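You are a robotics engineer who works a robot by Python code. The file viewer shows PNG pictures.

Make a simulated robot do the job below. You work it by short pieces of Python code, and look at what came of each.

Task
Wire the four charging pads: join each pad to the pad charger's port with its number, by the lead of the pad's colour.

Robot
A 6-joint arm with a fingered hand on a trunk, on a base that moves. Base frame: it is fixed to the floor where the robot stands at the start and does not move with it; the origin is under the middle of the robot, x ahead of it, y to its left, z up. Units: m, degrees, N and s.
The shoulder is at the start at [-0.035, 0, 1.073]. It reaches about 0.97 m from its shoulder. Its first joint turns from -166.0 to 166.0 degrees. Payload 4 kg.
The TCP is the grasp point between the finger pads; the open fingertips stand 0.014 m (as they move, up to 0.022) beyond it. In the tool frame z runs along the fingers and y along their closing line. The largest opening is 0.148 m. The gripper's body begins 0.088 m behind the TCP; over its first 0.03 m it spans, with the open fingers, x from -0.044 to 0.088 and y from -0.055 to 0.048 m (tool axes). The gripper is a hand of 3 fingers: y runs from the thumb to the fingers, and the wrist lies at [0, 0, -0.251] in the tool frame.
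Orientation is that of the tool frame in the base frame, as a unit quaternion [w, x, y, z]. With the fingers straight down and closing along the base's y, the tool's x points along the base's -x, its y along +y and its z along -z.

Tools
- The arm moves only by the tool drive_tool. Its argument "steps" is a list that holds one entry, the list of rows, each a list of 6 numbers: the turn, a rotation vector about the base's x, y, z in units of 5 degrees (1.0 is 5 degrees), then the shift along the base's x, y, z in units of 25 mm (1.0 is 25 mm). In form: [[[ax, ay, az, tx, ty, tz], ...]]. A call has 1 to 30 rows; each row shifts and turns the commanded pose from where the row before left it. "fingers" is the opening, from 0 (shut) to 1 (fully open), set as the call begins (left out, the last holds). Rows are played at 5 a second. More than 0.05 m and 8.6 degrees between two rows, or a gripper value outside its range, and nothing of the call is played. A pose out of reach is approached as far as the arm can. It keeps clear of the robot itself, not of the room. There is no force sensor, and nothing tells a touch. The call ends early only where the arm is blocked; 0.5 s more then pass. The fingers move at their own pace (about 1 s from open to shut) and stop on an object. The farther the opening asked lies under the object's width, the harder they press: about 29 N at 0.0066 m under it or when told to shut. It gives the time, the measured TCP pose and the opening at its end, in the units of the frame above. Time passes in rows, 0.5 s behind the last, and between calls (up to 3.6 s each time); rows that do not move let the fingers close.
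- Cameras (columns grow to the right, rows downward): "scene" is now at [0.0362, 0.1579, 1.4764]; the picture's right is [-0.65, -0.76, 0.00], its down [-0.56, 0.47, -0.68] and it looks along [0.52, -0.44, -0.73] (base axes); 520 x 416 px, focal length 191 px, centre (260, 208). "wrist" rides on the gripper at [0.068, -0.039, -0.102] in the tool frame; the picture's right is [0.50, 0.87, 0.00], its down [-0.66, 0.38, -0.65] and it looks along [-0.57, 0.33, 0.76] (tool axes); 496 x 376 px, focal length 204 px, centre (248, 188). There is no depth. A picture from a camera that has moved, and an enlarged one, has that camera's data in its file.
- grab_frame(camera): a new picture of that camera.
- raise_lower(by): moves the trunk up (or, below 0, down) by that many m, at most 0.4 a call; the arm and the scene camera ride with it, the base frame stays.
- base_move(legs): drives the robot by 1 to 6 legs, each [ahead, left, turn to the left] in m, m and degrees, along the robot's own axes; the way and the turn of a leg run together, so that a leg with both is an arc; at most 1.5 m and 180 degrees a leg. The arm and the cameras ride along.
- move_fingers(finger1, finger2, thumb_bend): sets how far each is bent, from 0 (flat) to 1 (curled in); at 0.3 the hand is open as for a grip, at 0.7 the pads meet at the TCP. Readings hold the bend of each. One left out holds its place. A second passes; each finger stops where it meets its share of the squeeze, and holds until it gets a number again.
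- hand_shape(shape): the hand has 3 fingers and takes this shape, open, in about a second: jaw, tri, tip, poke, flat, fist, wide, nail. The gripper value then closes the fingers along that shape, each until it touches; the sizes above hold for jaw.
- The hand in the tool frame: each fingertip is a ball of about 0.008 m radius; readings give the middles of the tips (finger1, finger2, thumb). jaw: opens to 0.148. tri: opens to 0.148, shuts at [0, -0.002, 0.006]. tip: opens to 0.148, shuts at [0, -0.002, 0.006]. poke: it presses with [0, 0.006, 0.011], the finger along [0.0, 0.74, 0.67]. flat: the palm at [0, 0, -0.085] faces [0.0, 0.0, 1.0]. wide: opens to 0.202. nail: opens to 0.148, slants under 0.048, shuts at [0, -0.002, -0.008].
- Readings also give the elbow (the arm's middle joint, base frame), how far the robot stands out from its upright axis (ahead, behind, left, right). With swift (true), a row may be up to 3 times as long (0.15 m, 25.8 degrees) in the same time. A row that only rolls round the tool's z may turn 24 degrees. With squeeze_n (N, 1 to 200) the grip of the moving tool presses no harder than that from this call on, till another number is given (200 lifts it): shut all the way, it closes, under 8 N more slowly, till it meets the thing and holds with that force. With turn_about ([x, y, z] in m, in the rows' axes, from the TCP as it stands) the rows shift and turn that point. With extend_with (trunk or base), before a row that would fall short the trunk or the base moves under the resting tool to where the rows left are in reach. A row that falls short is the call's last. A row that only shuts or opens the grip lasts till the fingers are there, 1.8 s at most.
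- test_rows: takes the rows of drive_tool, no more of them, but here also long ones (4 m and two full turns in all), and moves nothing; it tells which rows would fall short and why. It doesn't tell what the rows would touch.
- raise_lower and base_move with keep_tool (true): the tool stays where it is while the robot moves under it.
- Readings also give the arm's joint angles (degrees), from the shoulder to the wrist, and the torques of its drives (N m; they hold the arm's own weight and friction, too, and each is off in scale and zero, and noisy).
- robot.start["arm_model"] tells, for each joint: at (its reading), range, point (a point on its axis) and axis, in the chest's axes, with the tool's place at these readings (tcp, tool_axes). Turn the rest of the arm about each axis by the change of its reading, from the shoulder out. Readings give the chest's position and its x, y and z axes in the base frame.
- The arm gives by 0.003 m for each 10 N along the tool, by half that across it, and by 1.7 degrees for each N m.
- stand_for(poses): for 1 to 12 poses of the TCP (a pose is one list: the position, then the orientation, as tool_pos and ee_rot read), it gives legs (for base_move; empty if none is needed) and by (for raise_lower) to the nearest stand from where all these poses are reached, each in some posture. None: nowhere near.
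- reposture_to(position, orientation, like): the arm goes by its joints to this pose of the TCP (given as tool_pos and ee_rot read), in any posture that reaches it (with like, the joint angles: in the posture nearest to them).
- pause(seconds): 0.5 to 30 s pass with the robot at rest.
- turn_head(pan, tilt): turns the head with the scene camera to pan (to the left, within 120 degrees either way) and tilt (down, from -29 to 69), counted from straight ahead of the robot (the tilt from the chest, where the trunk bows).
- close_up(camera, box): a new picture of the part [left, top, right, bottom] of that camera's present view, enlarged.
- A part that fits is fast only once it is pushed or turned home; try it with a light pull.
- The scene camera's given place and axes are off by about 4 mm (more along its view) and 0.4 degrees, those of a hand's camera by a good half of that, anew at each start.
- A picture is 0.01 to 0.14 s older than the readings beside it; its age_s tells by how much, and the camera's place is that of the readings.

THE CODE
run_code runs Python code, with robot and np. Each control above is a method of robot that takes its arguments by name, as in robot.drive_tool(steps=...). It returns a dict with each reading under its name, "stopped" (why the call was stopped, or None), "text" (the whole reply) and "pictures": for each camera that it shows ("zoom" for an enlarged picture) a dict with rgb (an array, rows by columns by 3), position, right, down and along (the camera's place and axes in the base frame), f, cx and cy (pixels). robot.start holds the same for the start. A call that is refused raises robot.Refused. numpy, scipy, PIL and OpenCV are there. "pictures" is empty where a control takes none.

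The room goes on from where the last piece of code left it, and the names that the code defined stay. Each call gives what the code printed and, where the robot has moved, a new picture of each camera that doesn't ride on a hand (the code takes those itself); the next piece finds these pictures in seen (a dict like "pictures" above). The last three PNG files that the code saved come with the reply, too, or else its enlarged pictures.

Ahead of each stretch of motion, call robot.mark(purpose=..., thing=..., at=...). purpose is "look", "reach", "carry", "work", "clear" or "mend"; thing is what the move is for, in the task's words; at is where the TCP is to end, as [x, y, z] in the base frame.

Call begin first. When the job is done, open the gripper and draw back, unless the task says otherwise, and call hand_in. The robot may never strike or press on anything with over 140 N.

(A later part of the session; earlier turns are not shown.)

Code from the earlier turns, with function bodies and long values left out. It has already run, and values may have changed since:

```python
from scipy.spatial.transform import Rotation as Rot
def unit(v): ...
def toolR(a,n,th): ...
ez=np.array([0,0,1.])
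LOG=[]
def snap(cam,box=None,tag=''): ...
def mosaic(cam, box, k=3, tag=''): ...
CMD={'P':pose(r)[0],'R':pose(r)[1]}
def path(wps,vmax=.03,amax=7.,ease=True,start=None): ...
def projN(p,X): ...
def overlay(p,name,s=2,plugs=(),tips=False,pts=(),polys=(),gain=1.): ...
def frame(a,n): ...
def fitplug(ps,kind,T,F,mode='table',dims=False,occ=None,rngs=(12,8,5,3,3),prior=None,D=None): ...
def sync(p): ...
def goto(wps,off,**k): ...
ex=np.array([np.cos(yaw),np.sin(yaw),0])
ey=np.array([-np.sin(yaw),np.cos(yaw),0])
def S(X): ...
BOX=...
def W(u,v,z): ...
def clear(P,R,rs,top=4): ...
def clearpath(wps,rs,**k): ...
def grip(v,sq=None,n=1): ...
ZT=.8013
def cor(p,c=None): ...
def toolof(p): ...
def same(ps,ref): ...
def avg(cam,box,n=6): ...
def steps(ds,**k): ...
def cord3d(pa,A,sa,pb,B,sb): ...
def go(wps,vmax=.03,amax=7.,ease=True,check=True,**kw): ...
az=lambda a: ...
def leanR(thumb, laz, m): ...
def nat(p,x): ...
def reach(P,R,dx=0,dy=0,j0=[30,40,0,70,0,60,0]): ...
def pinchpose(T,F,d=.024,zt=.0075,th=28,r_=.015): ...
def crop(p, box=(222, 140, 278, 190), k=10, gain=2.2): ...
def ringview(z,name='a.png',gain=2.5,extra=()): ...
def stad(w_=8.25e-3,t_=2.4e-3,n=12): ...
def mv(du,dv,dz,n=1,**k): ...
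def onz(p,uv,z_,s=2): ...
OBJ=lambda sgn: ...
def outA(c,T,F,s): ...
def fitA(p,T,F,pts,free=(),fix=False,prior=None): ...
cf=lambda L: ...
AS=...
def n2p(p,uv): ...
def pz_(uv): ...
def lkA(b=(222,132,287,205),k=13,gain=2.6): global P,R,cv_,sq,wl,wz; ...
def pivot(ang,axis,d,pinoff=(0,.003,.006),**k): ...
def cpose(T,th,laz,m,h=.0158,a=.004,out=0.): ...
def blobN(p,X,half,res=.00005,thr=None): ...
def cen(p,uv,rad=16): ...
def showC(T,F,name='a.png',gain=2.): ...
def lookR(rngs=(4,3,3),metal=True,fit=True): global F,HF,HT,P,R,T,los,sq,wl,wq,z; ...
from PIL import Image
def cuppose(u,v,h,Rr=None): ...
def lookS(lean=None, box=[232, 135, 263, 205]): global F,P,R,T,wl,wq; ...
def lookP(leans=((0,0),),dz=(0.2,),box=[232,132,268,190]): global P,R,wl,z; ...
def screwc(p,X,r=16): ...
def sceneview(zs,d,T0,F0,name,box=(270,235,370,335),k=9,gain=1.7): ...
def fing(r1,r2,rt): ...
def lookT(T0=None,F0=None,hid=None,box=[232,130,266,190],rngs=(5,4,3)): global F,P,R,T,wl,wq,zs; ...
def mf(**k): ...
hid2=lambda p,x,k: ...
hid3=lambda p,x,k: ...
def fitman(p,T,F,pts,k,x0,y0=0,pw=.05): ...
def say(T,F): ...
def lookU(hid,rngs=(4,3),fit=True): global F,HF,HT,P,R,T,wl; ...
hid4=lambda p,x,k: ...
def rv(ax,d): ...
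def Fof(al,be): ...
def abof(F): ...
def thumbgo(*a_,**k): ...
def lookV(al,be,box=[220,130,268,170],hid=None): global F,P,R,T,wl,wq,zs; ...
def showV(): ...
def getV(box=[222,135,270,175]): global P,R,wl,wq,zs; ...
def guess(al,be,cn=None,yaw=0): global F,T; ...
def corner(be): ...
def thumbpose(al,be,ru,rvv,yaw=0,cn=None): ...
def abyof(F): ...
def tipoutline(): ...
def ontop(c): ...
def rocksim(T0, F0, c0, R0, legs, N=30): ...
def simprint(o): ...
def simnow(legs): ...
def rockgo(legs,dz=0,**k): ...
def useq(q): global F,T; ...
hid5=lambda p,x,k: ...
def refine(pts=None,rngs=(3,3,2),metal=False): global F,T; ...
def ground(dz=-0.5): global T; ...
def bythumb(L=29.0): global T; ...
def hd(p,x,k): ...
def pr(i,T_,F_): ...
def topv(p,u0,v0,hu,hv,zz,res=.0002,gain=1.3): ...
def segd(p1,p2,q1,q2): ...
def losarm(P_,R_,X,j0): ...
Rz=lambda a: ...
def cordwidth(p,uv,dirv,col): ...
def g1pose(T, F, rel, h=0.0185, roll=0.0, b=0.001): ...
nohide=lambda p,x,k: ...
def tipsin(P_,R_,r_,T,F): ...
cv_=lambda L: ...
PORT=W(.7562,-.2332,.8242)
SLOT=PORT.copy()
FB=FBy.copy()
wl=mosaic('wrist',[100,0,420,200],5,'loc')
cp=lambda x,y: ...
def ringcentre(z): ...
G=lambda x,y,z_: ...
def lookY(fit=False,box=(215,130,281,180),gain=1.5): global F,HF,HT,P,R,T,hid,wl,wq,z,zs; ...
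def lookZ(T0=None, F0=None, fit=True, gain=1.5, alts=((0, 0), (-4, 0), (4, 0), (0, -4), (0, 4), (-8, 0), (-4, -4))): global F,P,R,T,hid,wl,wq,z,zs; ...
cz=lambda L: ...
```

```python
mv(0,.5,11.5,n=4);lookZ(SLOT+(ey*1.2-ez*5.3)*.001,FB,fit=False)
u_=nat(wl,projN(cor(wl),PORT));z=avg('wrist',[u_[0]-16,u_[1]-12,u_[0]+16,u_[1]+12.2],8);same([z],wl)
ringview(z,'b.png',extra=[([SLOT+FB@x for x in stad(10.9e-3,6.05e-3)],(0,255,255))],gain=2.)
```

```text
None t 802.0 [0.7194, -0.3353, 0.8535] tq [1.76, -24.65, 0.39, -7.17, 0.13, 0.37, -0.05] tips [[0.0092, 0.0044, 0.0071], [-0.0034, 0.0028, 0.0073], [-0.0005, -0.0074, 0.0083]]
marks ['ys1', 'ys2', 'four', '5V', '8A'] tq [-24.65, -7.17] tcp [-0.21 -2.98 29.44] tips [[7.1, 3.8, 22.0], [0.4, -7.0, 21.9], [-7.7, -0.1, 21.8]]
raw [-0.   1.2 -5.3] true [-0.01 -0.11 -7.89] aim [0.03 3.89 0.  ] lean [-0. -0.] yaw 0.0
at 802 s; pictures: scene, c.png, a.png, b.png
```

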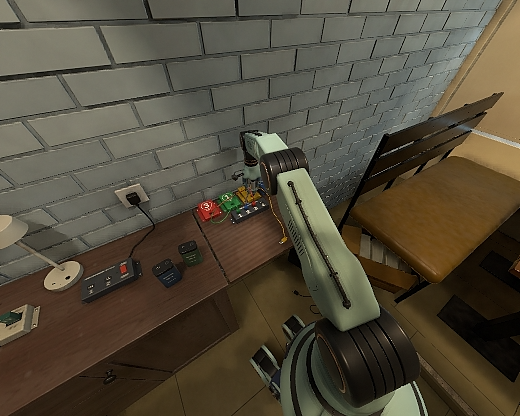

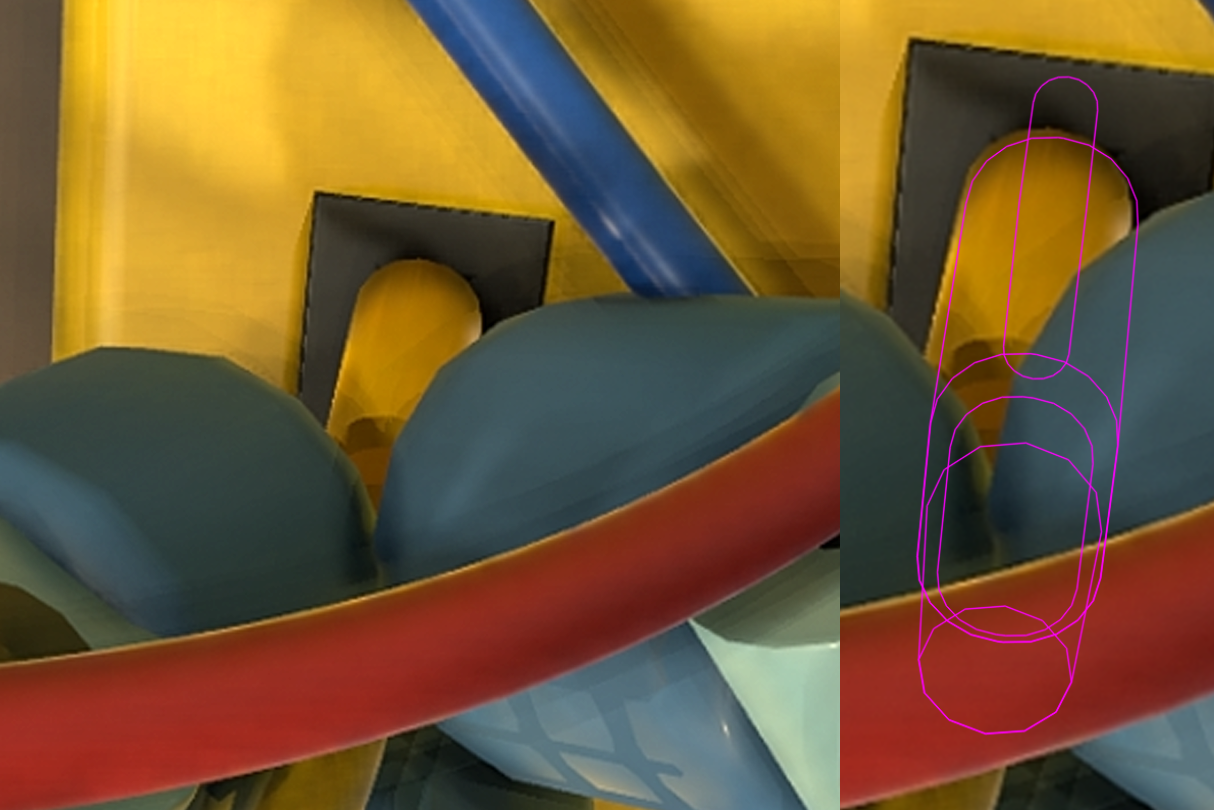

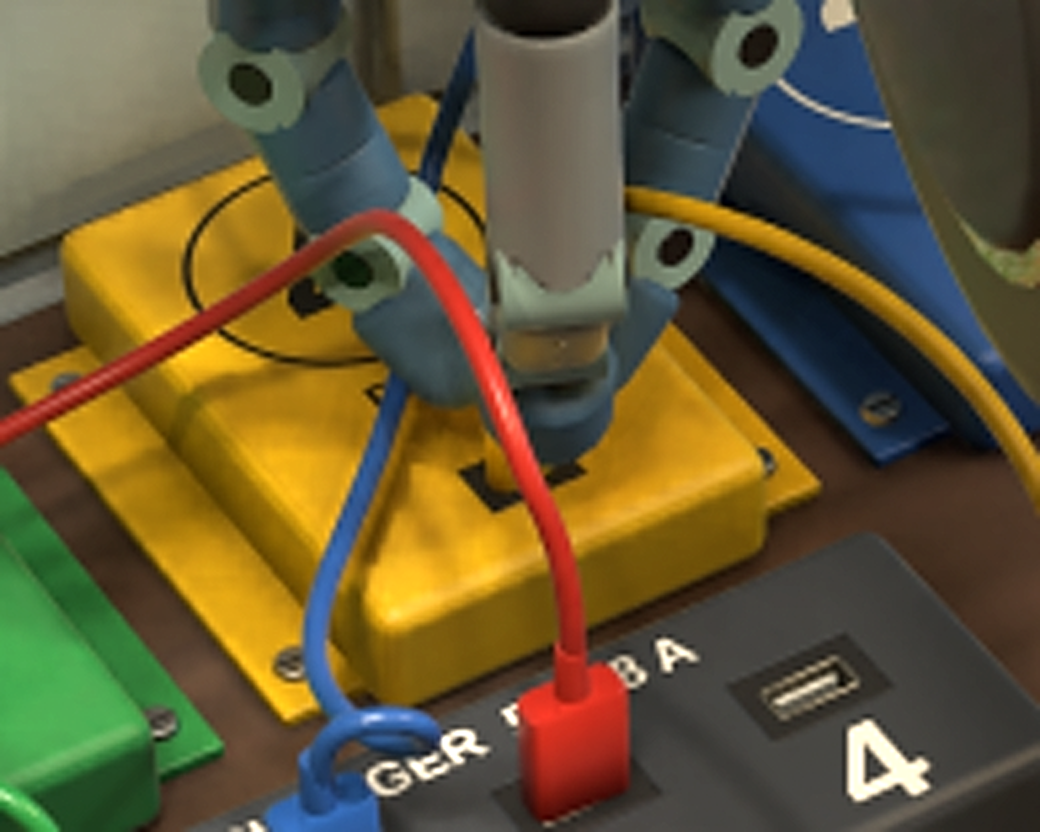

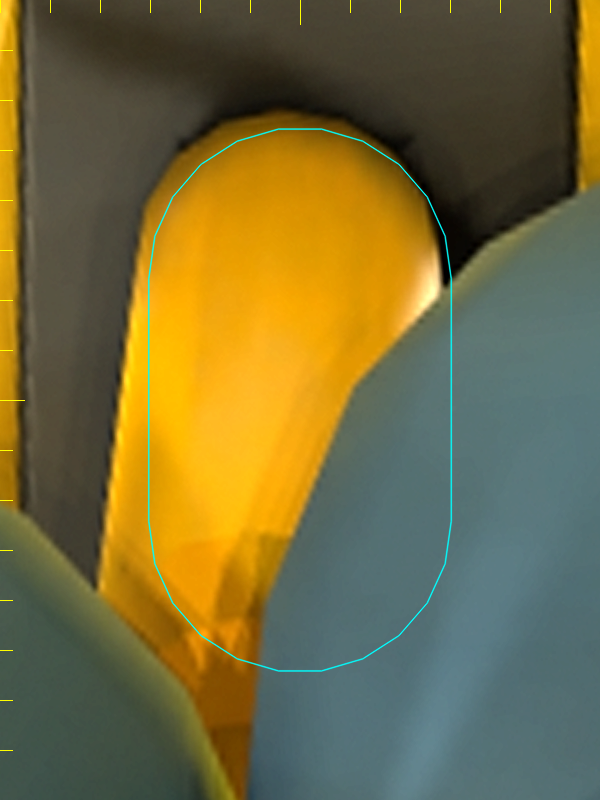

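```python
P_=CMD['P'].copy();R_=CMD['R'].copy()
robot.mark(purpose='clear',thing='yellow lead (USB-C plug)',at=(P_+ez*.10-ex*.02).round(4).tolist())
ds=[np.zeros(3),ez*.003,ez*.010,ez*.018,ez*.022-ex*.003-ey*.002,ez*.024-ex*.008-ey*.004,ez*.016-ex*.012-ey*.004,ez*.007-ex*.008-ey*.002]
steps(ds,fingers=.17)
wl=mosaic('wrist',[0,0,496,376],2,'loc');overlay(wl,'a.png',1,gain=1.3);wB=wl
s1=snap('scene');u_=projN(cor(s1),W(.63,-.25,.84));z1=avg('scene',[u_[0]-60,u_[1]-48,u_[0]+60,u_[1]+48],3);overlay(z1,'c.png',2,gain=1.4)
us_=projN(cor(s1),PORT+ez*.012);zs=avg('scene',[us_[0]-12,us_[1]-9.6,us_[0]+12,us_[1]+9.6],8);overlay(zs,'b.png',2,gain=1.4)
```

```text
None t 804.7 [0.6863, -0.3427, 0.953] tq [2.08, -22.76, 0.53, -7.32, -0.03, 0.08, -0.01] tips [[0.0182, 0.0106, 0.006], [-0.019, 0.0095, 0.0069], [0.0001, -0.0213, 0.0059]]
at 805 s; pictures: scene, a.png, c.png, b.png
```

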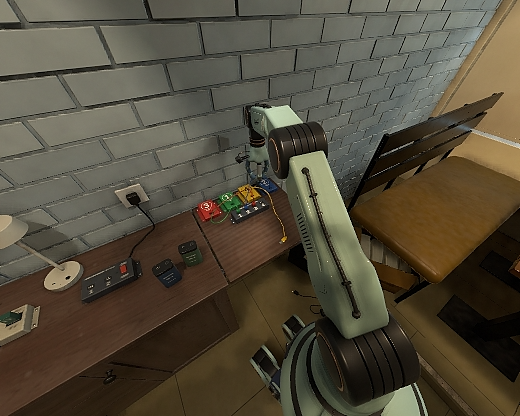

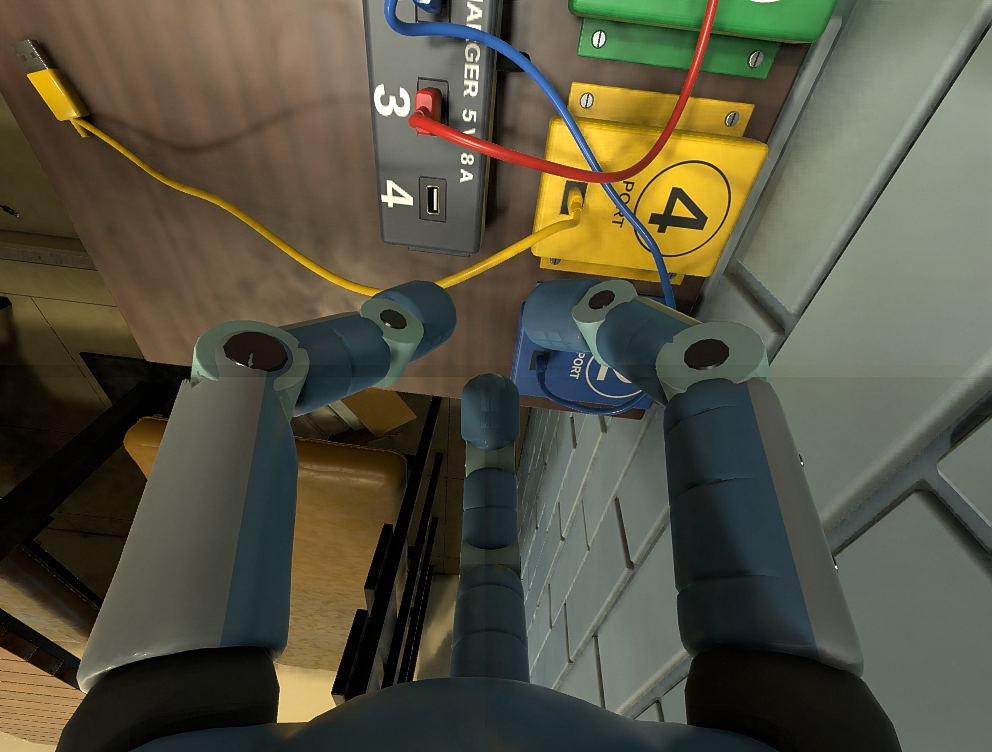

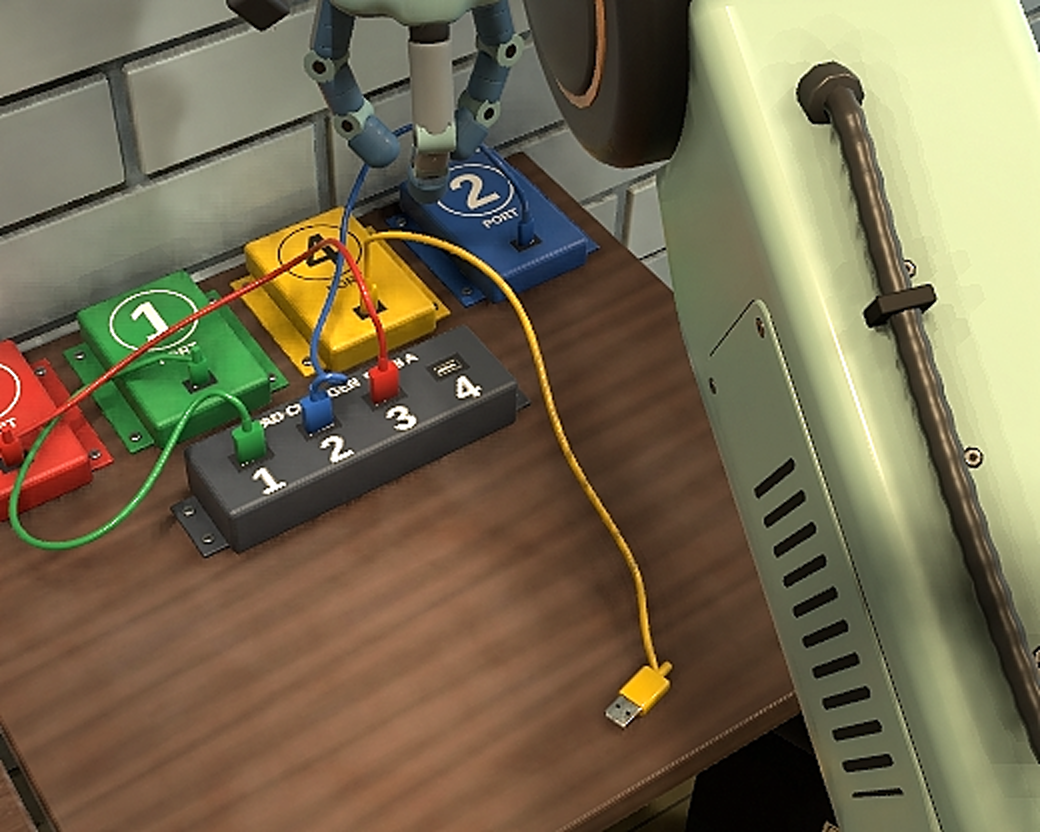

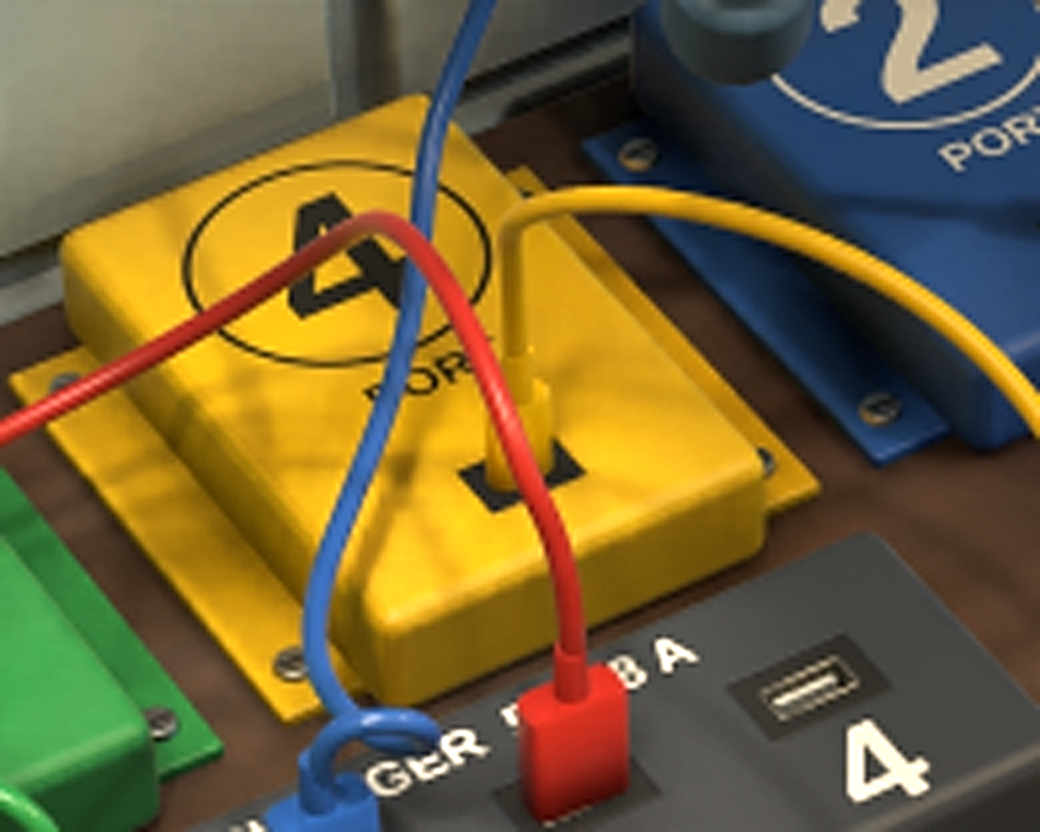

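```python
BOX['yC']=([.752,-.2392,.824],[.76,-.2272,.851])
Xa=onz(z1,(648,685),ZT+.0075);u_=projN(cor(s1),Xa);zA=avg('scene',[u_[0]-12.5,u_[1]-10,u_[0]+12.5,u_[1]+10],8)
Xt=onz(z1,(616,720),ZT+.006);Xr_=onz(z1,(660,670),ZT+.0075);a_=unit((Xt-Xr_)*[1,1,0]);TA=Xt*[1,1,0]+ez*(ZT+.00375);FA=frame(a_,ez)
TA,FA,_=fitplug([zA],'A',TA,FA);print(S(TA),np.degrees(np.arctan2(FA[:,2]@ey,FA[:,2]@ex)))
overlay(zA,'a.png',2,plugs=[('A',TA,FA)],gain=1.3)
CY=cord3d(wB,[(578,207),(570,222),(540,237),(500,258),(450,281),(380,293),(330,277),(280,242),(225,205),(180,186),(135,160),(100,133),(80,122)],1,z1,[(369,275),(368,248),(378,236),(405,234),(440,244),(480,265),(512,296),(533,345),(545,400),(565,450),(595,500),(625,550),(641,595),(647,635),(656,668)],2)
u_=nat(wB,projN(cor(wB),TA-FA[:,2]*.016));zW=avg('wrist',[max(u_[0]-40,0),max(u_[1]-30,0),max(u_[0]-40,0)+80,max(u_[1]-30,0)+60.6],4);same([zW],wB);overlay(zW,'b.png',2,plugs=[('A',TA,FA)],gain=1.3)
```

```text
fit [ 0.4399 -0.2579  0.8051] a [-0.1184  0.993   0.    ] n [0. 0. 1.] med res 0.13 n 107 
[ 0.4704 -0.1969  0.8051] 104.45911280118153
(578, 207) [ 0.7539 -0.2298  0.8528] 2.48 0
(570, 222) [ 0.7505 -0.2304  0.8666] 0.05 11
(540, 237) [ 0.7363 -0.2283  0.8957] 0.0 48
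(500, 258) [ 0.7128 -0.4516  0.3814] 0.01 331
(450, 281) [ 0.7037 -0.2455  0.9071] 0.02 98
(380, 293) [ 0.6768 -0.2526  0.9102] 0.02 123
(330, 277) [ 0.6669 -0.2381  0.9296] 0.04 115
(280, 242) [ 0.6639 -0.2194  0.949 ] 0.03 97
(225, 205) [ 0.564  -0.2567  0.8241] 0.0 256
(180, 186) [ 0.5305 -0.2538  0.8102] 0.03 289
(135, 160) [ 0.5085 -0.2428  0.8092] 0.01 313
(100, 133) [ 0.6521 -0.1916  0.9757] 0.12 69
(80, 122) [ 0.6508 -0.19    0.9773] 0.0 68
at 805 s; pictures: a.png, b.png
```

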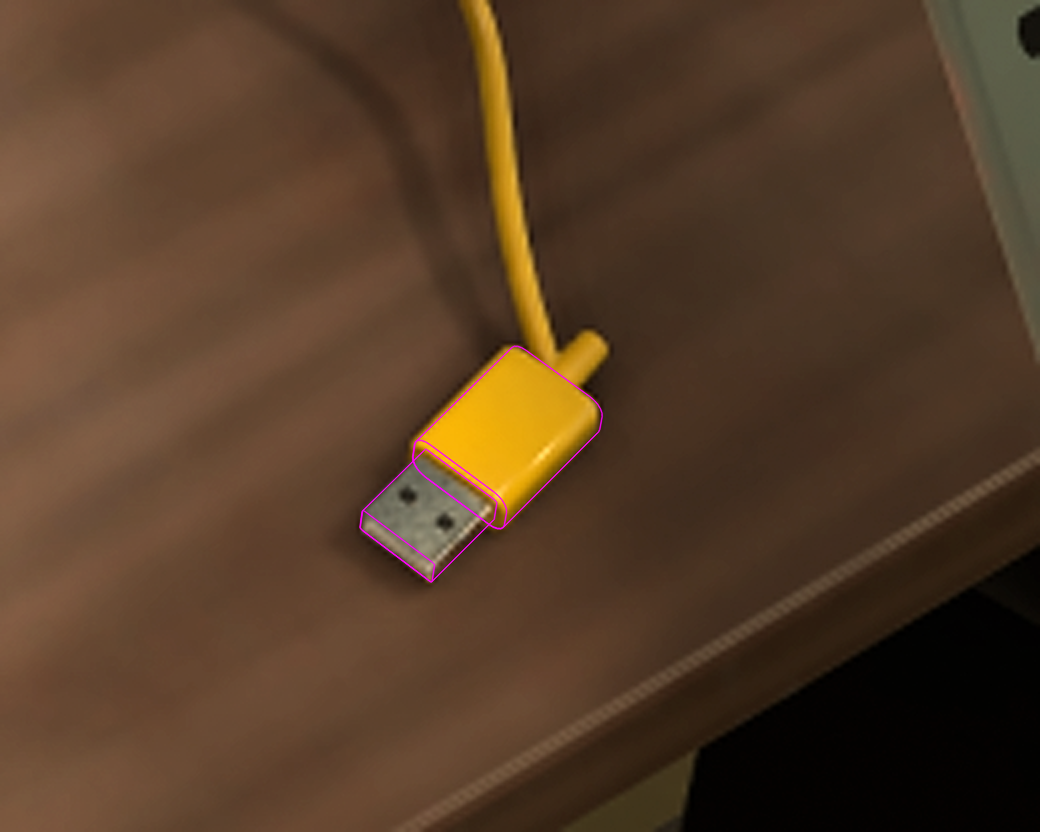

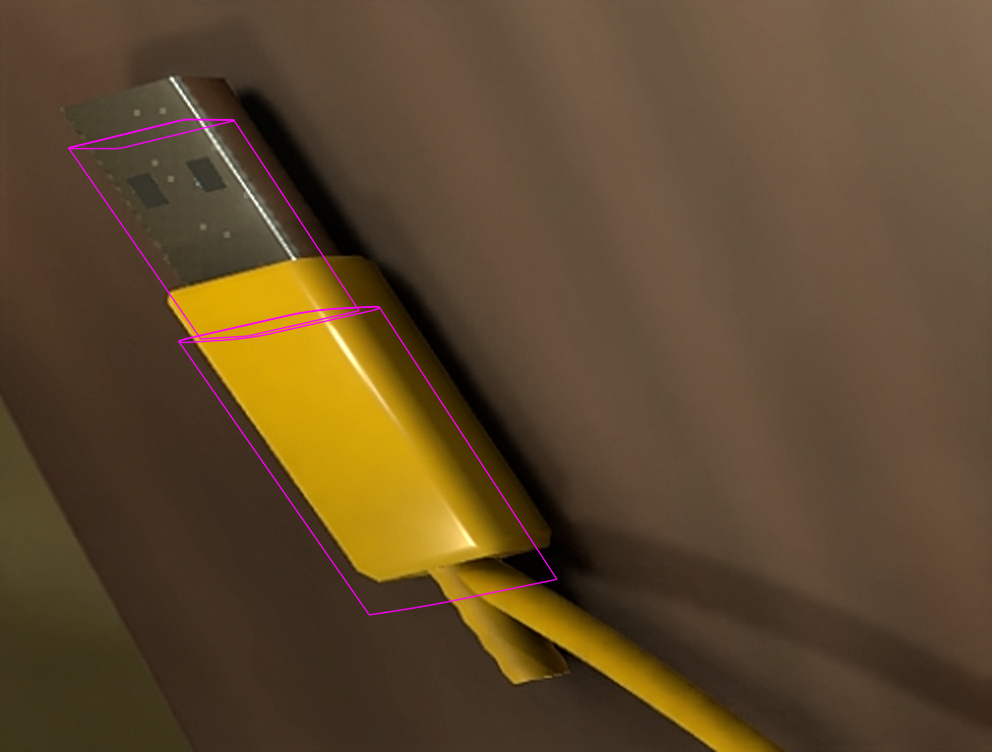

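```python
TA=TA+ey*.002+ex*.0005
Pp,Rp=pinchpose(TA,FA,d=.0235)
wps=[(W(.61,-.23,.925),leanR(128,285,13)),(Pp+ez*.026,Rp)]
print(clearpath(wps,[.0206]*3),reach(Pp,Rp,j0=[30,28,0,120,43,45,24]))
robot.mark(purpose='reach',thing='yellow lead (USB-A plug)',at=Pp.round(4).tolist())
r=go(wps)
for i in range(2): snap('wrist');LOG.pop()
wl=snap('wrist');u_=projN(cor(wl),TA-FA[:,2]*.018);print(u_)
wq=avg('wrist',[u_[0]-53,u_[1]-40,u_[0]+53,u_[1]+40.3],4);same([wq],wl)
overlay(wq,'a.png',2,plugs=[('A',TA,FA)],gain=1.3);overlay(wl,'b.png',2,gain=1.2)
```

```text
[(np.float64(24.2), 'tip0', 'shelf', 10), (np.float64(32.8), 'tip1', 'shelf', 9), (np.float64(49.2), 'tip1', 'shelf', 8)] ([41.0, 35.0, 0.0, 109.0, 30.0, 55.0, 18.0], np.float64(0.0))
rows 10 t 807.0 pos [ 0.4448 -0.2794  0.8433] err mm [ 1.8 -3.9 -0.3] deg [-0.3   0.13 -0.27] j [41.1, 31.6, 0.0, 109.0, 29.1, 57.6, 20.3] tq [2.7, -17.56, 0.34, -4.47, 0.21, 0.29, -0.05] bend [0.63, 0.63, 0.63] tips [[0.0182, 0.0106, 0.006], [-0.019, 0.0095, 0.0069], [0.0001, -0.0213, 0.0059]]
[261.9257 157.5691]
at 807 s; pictures: scene, a.png, b.png
```

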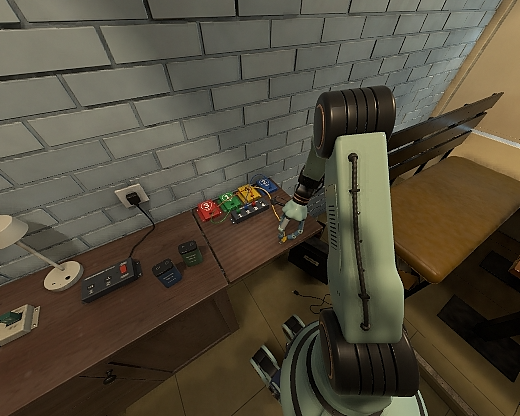

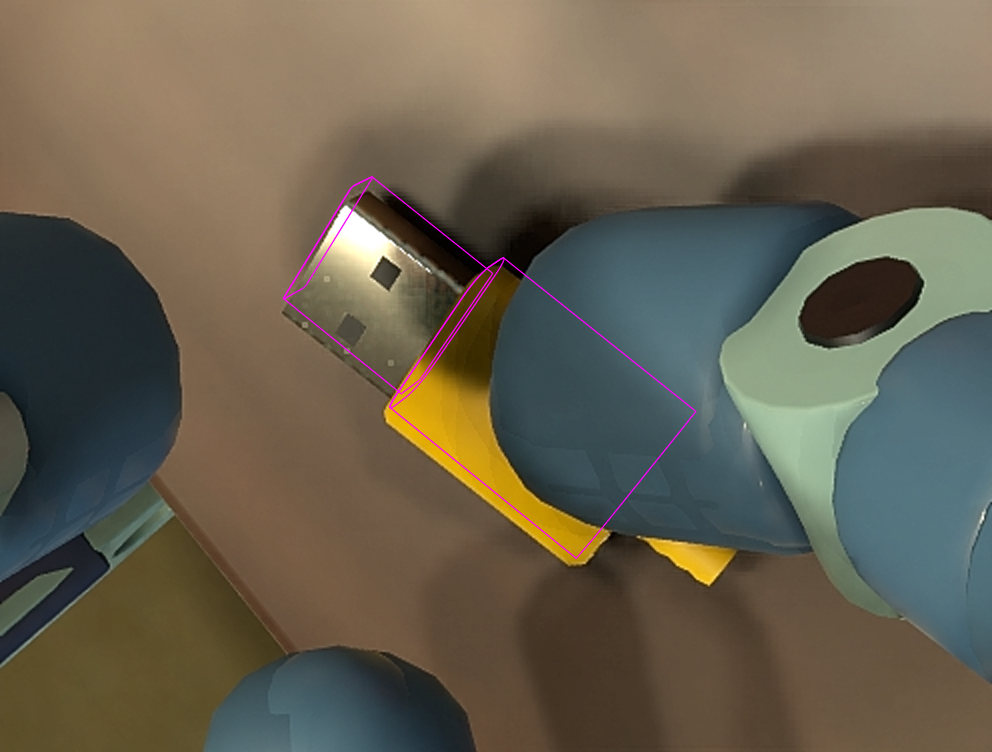

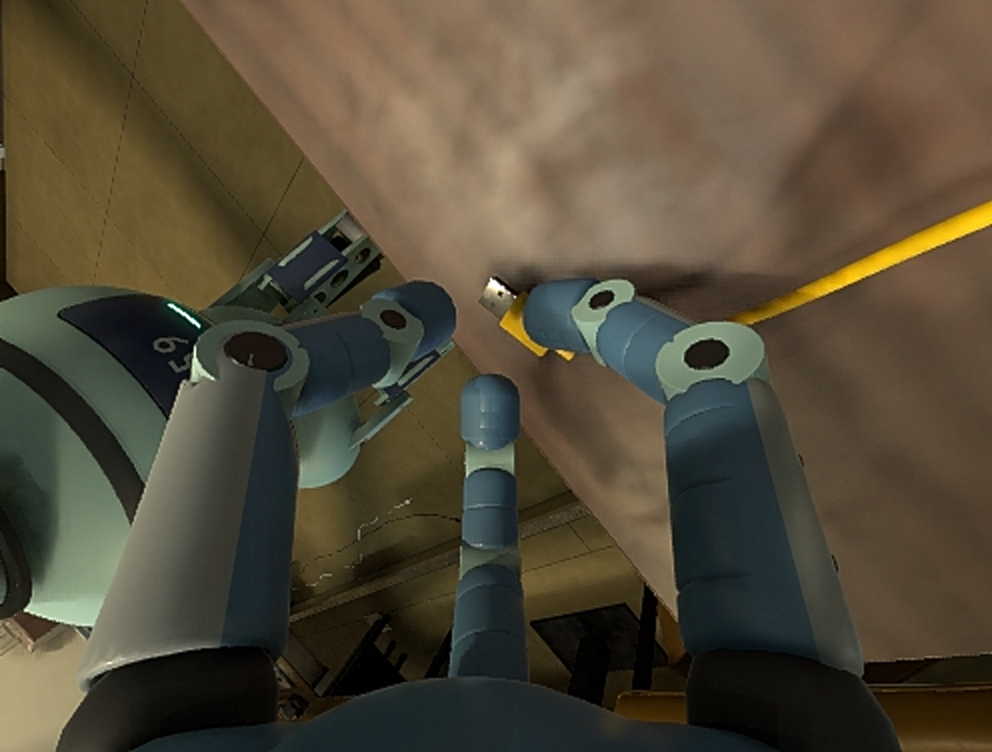

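```python
X1=onz(wq,(346,205),ZT+.00595);X2=onz(wq,(282,312),ZT+.00595);TA=(X1+X2)/2;TA[2]=ZT+.00375;print(S(TA),np.linalg.norm(X1-X2))
off=sync(wl);Pp,Rp=pinchpose(TA,FA,d=.0235)
r=goto([(Pp+ez*.003,Rp)],off,vmax=.008)
wl=snap('wrist');P,R=toolof(wl);d_=Pp-P;print(S(d_)*1000)
if np.linalg.norm(d_)<.006:
    steps([d_-ez*.0004],fingers=.13);r=grip(.06,8,4)
    wq=avg('wrist',[205,125,311,205.3],3);overlay(wq,'a.png',2,plugs=[('A',TA,FA)],gain=1.3);print(S(toolof(wq)[0]),S(Pp))
```

```text
[ 0.4698 -0.1957  0.8051] 0.011176060157630816
rows 3 t 807.9 pos [ 0.443  -0.2761  0.8217] err mm [ 2.  -2.1  0.1] deg [ 0.1   0.25 -0.31] j [40.9, 34.5, 0.0, 108.9, 30.3, 55.9, 18.5] tq [2.77, -18.08, 0.13, -4.21, 0.15, 0.35, -0.04] bend [0.63, 0.63, 0.63] tips [[0.0182, 0.0106, 0.006], [-0.019, 0.0095, 0.0069], [0.0001, -0.0213, 0.0059]]
[-1.2086  0.0604 -3.4559]
None t 808.6 [0.4401, -0.278, 0.817] tq [2.61, -17.51, 0.11, -4.09, 0.13, 0.29, -0.03] tips [[0.0131, 0.0063, 0.003], [-0.0127, 0.0066, 0.0035], [-0.0002, -0.0136, 0.003]]
None t 814.3 pos [0.44, -0.2778, 0.8171] width 0.0209 bend [0.69, 0.69, 0.65] tips [[0.0129, 0.0032, 0.0032], [-0.0122, 0.0044, 0.0032], [-0.0005, -0.012, 0.0029]] tq [2.61, -17.7, 0.13, -3.93, 0.09, 0.19, -0.05]
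[ 0.4733 -0.2138  0.8173] [ 0.4747 -0.2148  0.8176]
at 814 s; pictures: scene, a.png
```

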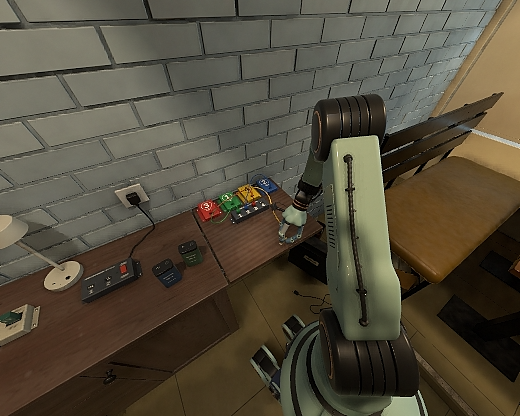

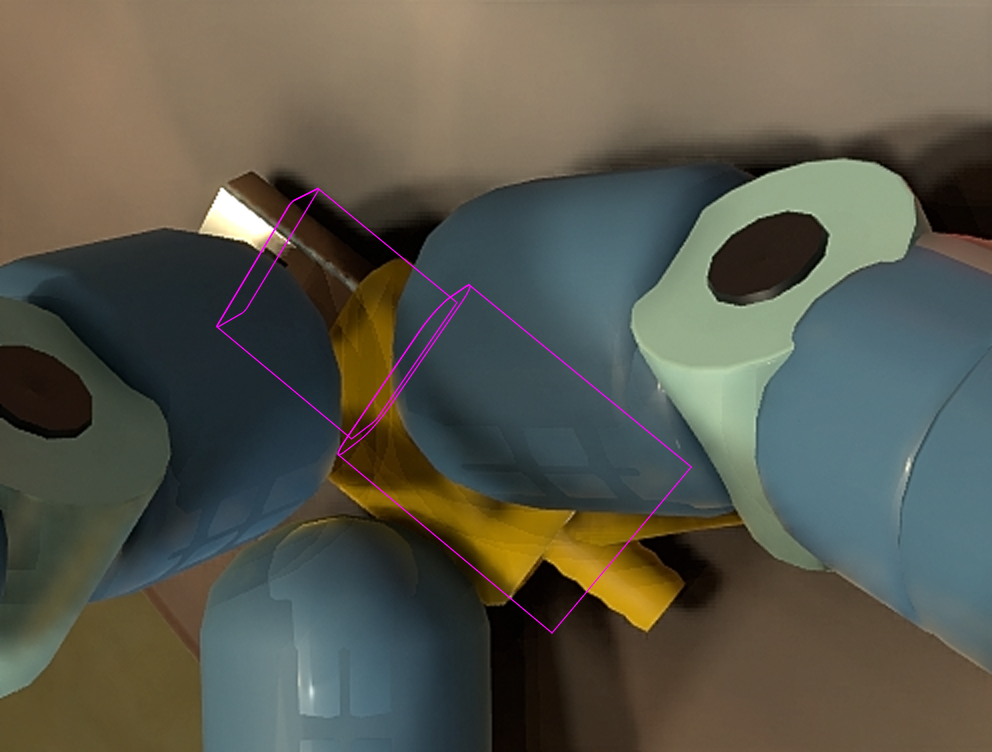

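```python
def apose(G,azm,pitch):
    a=az(azm)*np.cos(np.radians(pitch))-ez*np.sin(np.radians(pitch));n=az(azm)*np.sin(np.radians(pitch))+ez*np.cos(np.radians(pitch))
    R_=toolR(a,n,28);return G-R_@[0,.004,.003],R_
P,R=toolof(wq);G0=P+R@[0,.004,.003];print(S(G0));off=sync(wq)
wps=[apose(G0+ez*.008+ex*.002-ey*.004,106,0),apose(W(.502,-.32,G0[2]+.022),148,9),apose(W(.56,-.41,G0[2]+.018),198,22),apose(W(.618,-.458,G0[2]-.002),232,32),apose(W(.632,-.466,G0[2]-.024),238,36)]
print(clearpath(wps,[.013]*3,vmax=.022));print(robot.test_rows(steps=[path(wps,.022)[0][:30].tolist()])['text'],len(path(wps,.022)[0]))
for p_,R_ in wps: print(clear(p_,R_,[.022]*3,1),reach(p_,R_,j0=[40,40,0,90,0,60,-30]))
```

```text
[ 0.4738 -0.2158  0.8128]
[(np.float64(0.9), 'tip0', 'shelf', 0), (np.float64(8.8), 'tip1', 'shelf', 1), (np.float64(13.4), 'tip1', 'shelf', 2)]
every row is in reach
fingertips at the last pose, as now bent (base frame): [[0.556, -0.541, 0.787], [0.575, -0.556, 0.788], [0.555, -0.56, 0.785]] 21
[(np.float64(5.4), 'tip0', 'shelf')] ([41.0, 34.0, 0.0, 109.0, 29.0, 56.0, 18.0], np.float64(0.0))
[(np.float64(20.1), 'tip0', 'shelf')] ([41.0, 38.0, 0.0, 93.0, 7.0, 61.0, -6.0], np.float64(0.0))
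[(np.float64(17.5), 'tip0', 'shelf')] ([43.0, 41.0, 0.0, 85.0, 2.0, 51.0, -55.0], np.float64(0.0))
[(np.float64(24.2), 'cap0', 'shelf')] ([47.0, 52.0, 0.0, 66.0, 14.0, 56.0, -99.0], np.float64(0.0))
[(np.float64(24.1), 'dj0', 'shelf')] ([48.0, 58.0, 0.0, 58.0, 18.0, 59.0, -108.0], np.float64(0.0))
at 816 s; pictures: scene
```

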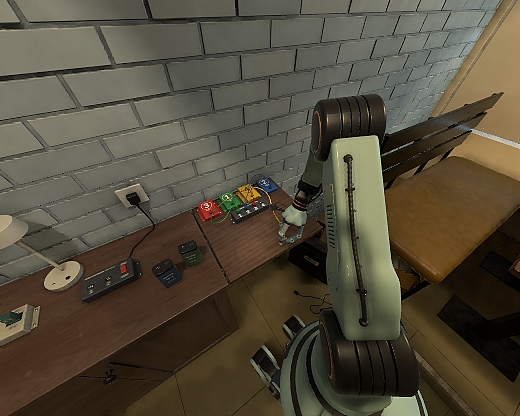

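```python
robot.mark(purpose='carry',thing='yellow lead (USB-A plug) over the shelf edge for a regrip',at=wps[-1][0].round(4).tolist())
r=goto(wps,off,vmax=.022)
for i in range(2): snap('wrist');LOG.pop()
wl=snap('wrist');overlay(wl,'a.png',2,gain=1.5)
s1=snap('scene');u_=projN(cor(s1),W(.66,-.35,.83));z1=avg('scene',[u_[0]-45,u_[1]-36,u_[0]+45,u_[1]+36],3);overlay(z1,'c.png',2,gain=1.5)
```

```text
rows 21 t 821.0 pos [ 0.5599 -0.5503  0.7891] err mm [-0.8 -2.  -2.5] deg [ 0.02 -0.15 -0.24] j [48.3, 58.4, 0.0, 58.3, 18.2, 58.9, -108.2] tq [3.8, -24.77, 0.38, -6.72, 0.21, -0.08, 0.02] bend [0.69, 0.69, 0.65] tips [[0.0117, 0.0042, 0.0033], [-0.0126, 0.0048, 0.0032], [-0.0005, -0.012, 0.0029]]
at 822 s; pictures: scene, a.png, c.png
```

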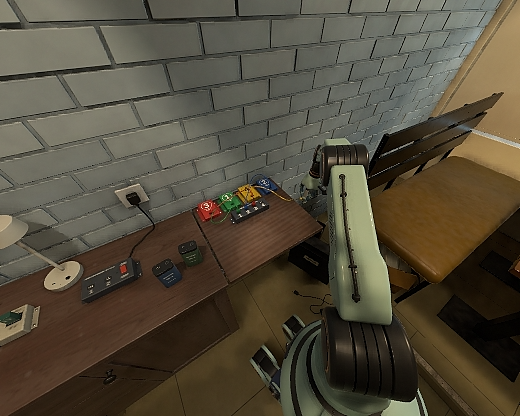

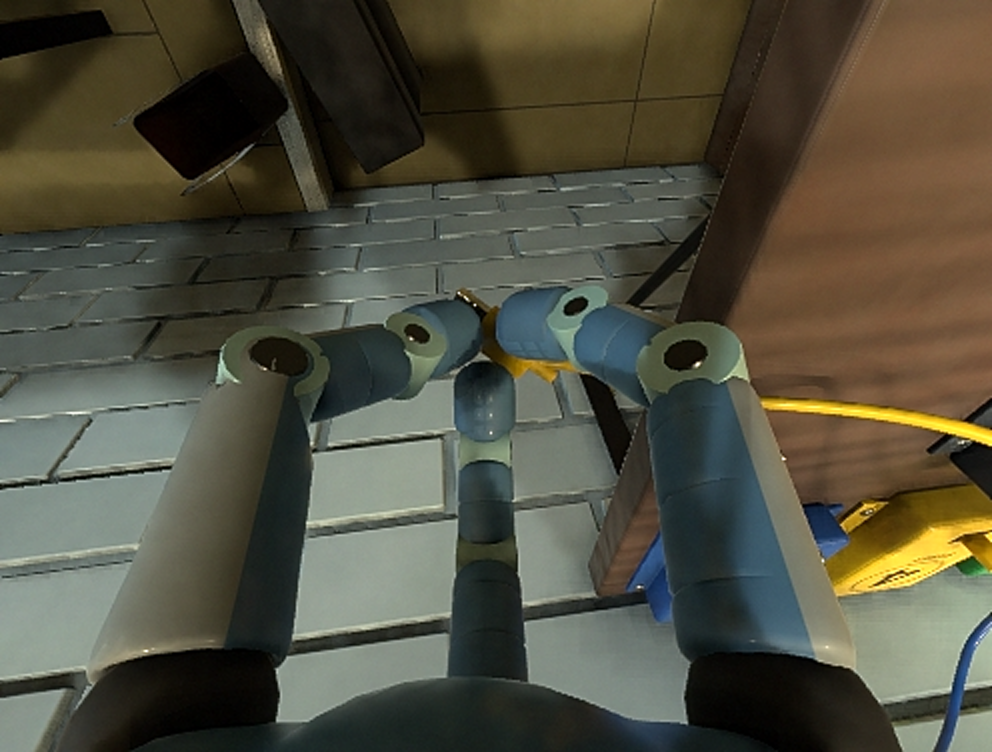

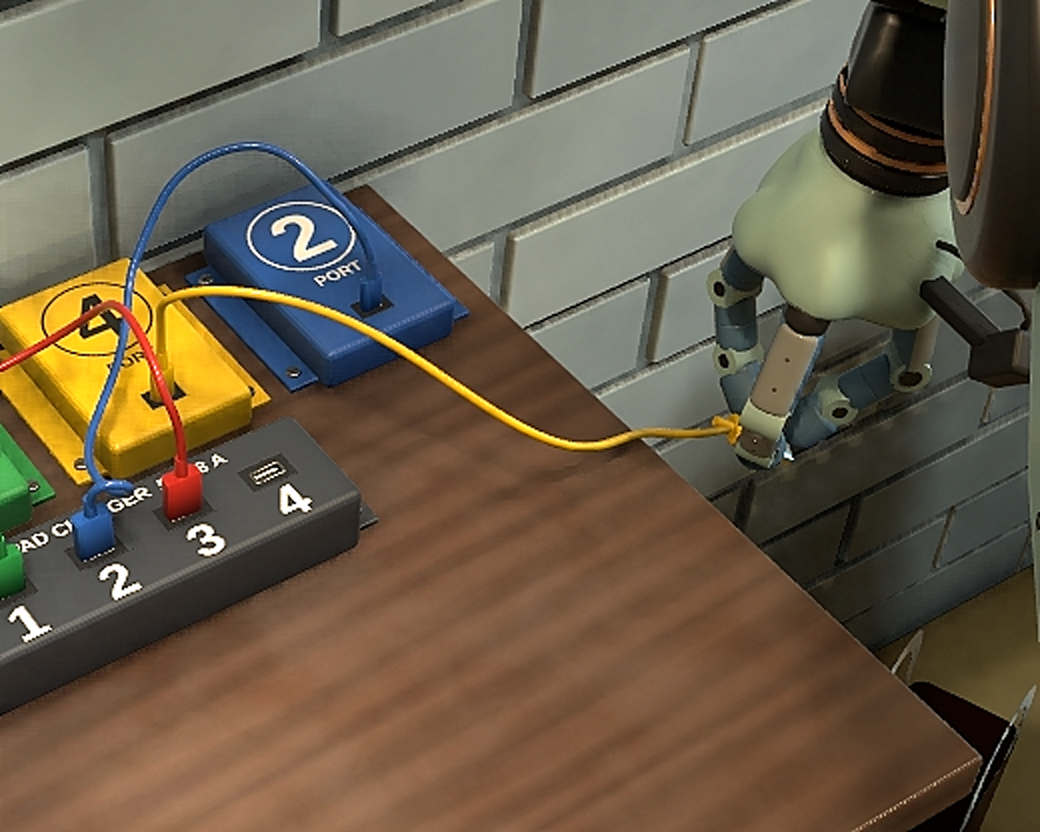

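```python
robot.mark(purpose='clear',thing='yellow lead (USB-A plug), let hang at the edge',at=CMD['P'].round(4).tolist())
r=grip(.2,None,4)
for i in range(2): snap('wrist');LOG.pop()
wl=snap('wrist');overlay(wl,'a.png',2,gain=1.5)
wq=avg('wrist',[215,110,321,190.3],4);same([wq],wl);overlay(wq,'b.png',2,gain=1.7)
s1=snap('scene');u_=projN(cor(s1),W(.64,-.43,.79));z1=avg('scene',[u_[0]-22,u_[1]-17.6,u_[0]+22,u_[1]+17.6],4);overlay(z1,'c.png',2,gain=1.6)
```

```text
None t 823.1 pos [0.5598, -0.55, 0.7892] width 0.0285 bend [0.62, 0.62, 0.62] tips [[0.0198, 0.0112, 0.0063], [-0.0191, 0.0114, 0.0072], [0.0, -0.0233, 0.0059]] tq [3.87, -24.24, 0.3, -6.74, 0.11, -0.11, 0.02]
at 825 s; pictures: scene, a.png, b.png, c.png
```

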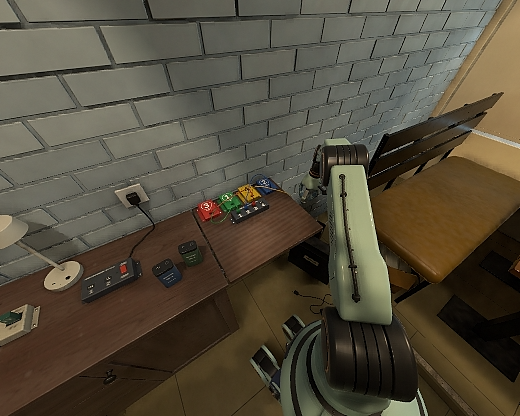

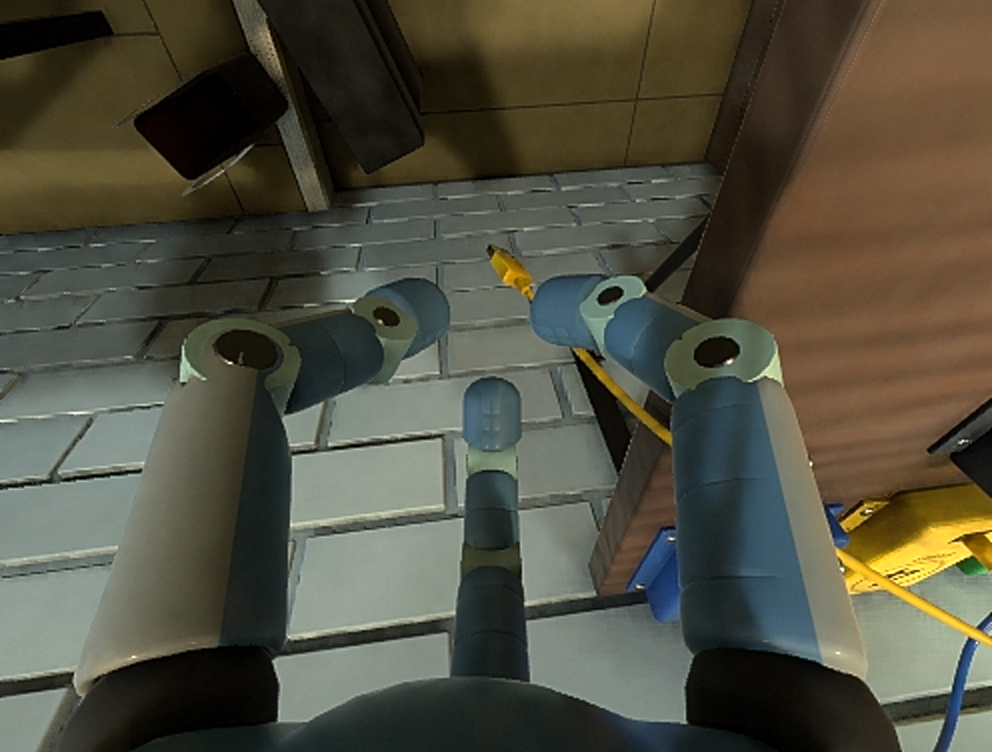

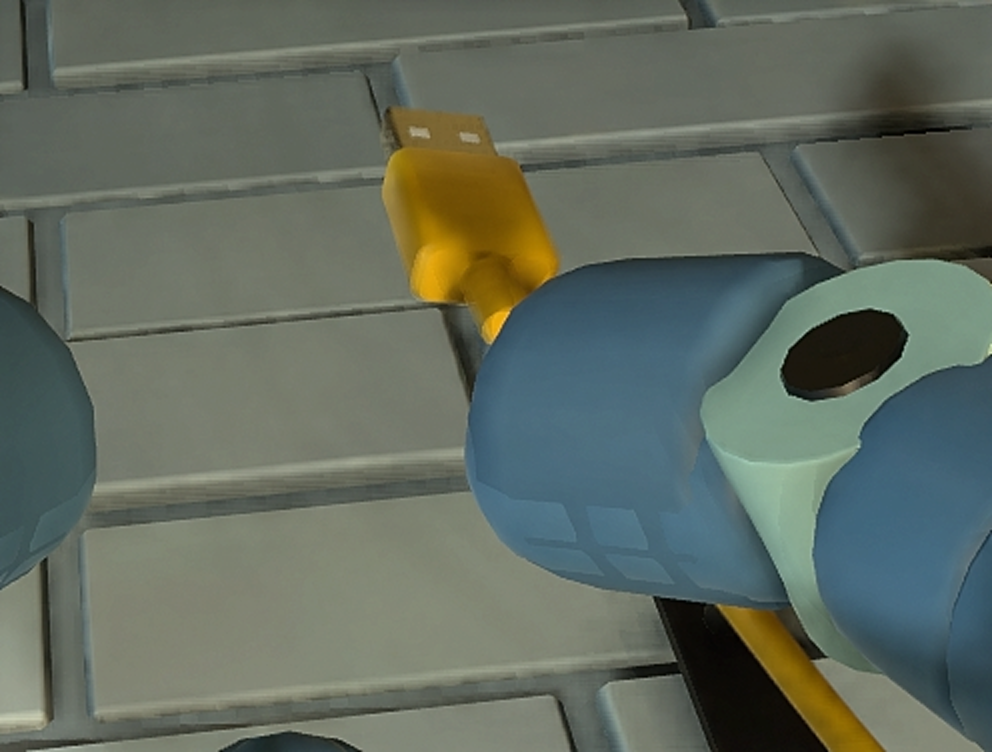

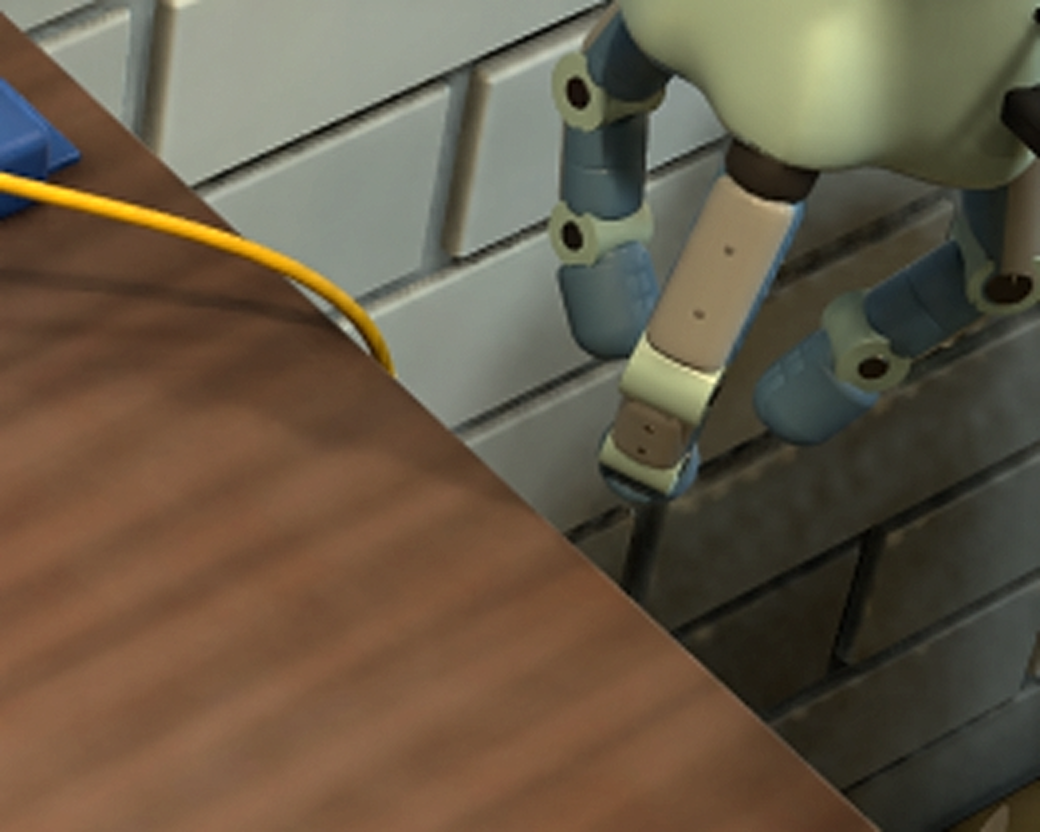

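```python
ps=[snap('wrist',[232,112,285,152.2]) for i in range(4)]
Image.fromarray(np.vstack([np.hstack([np.clip(p['rgb']*1.7,0,255).astype(np.uint8) for p in ps[:2]]),np.hstack([np.clip(p['rgb']*1.7,0,255).astype(np.uint8) for p in ps[2:]])])).save('a.png')
print([np.abs(ps[0]['rgb'].astype(float)-p['rgb']).mean().round(2) for p in ps])
```

```text
[np.float64(0.0), np.float64(0.8), np.float64(0.81), np.float64(3.64)]
at 825 s; pictures: a.png
```

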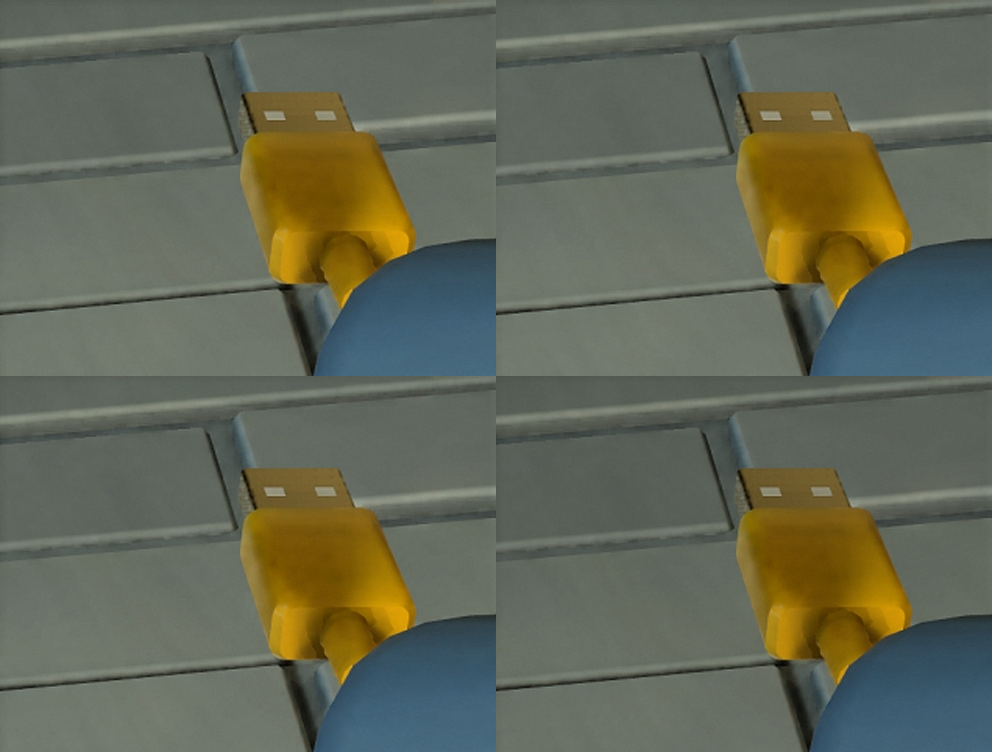

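```python
print(AS)
wq=avg('wrist',[232,112,285,152.2],6);wl=snap('wrist');same([wq],wl);P,R=toolof(wl)
Image.fromarray(crop(wq,(240,117,282,150),24,1.8)).save('a.png')
s1=snap('scene');u_=projN(cor(s1),W(.68,-.35,.83));z1=avg('scene',[u_[0]-40,u_[1]-32,u_[0]+40,u_[1]+32],4);overlay(z1,'c.png',2,gain=1.6)
```

```text
{'r1': np.float64(2.7252226906486934), 'r2': np.float64(2.0302704763208217), 'z1': np.float64(33.557100258672996), 'z2': np.float64(42.42562978452028), 'hx': np.float64(2.83109400586935), 'hz': np.float64(5.6518157993137885), 'hw': np.float64(1.4949475013354658), 'hh': np.float64(1.137950451518272)}
at 825 s; pictures: a.png, c.png
```

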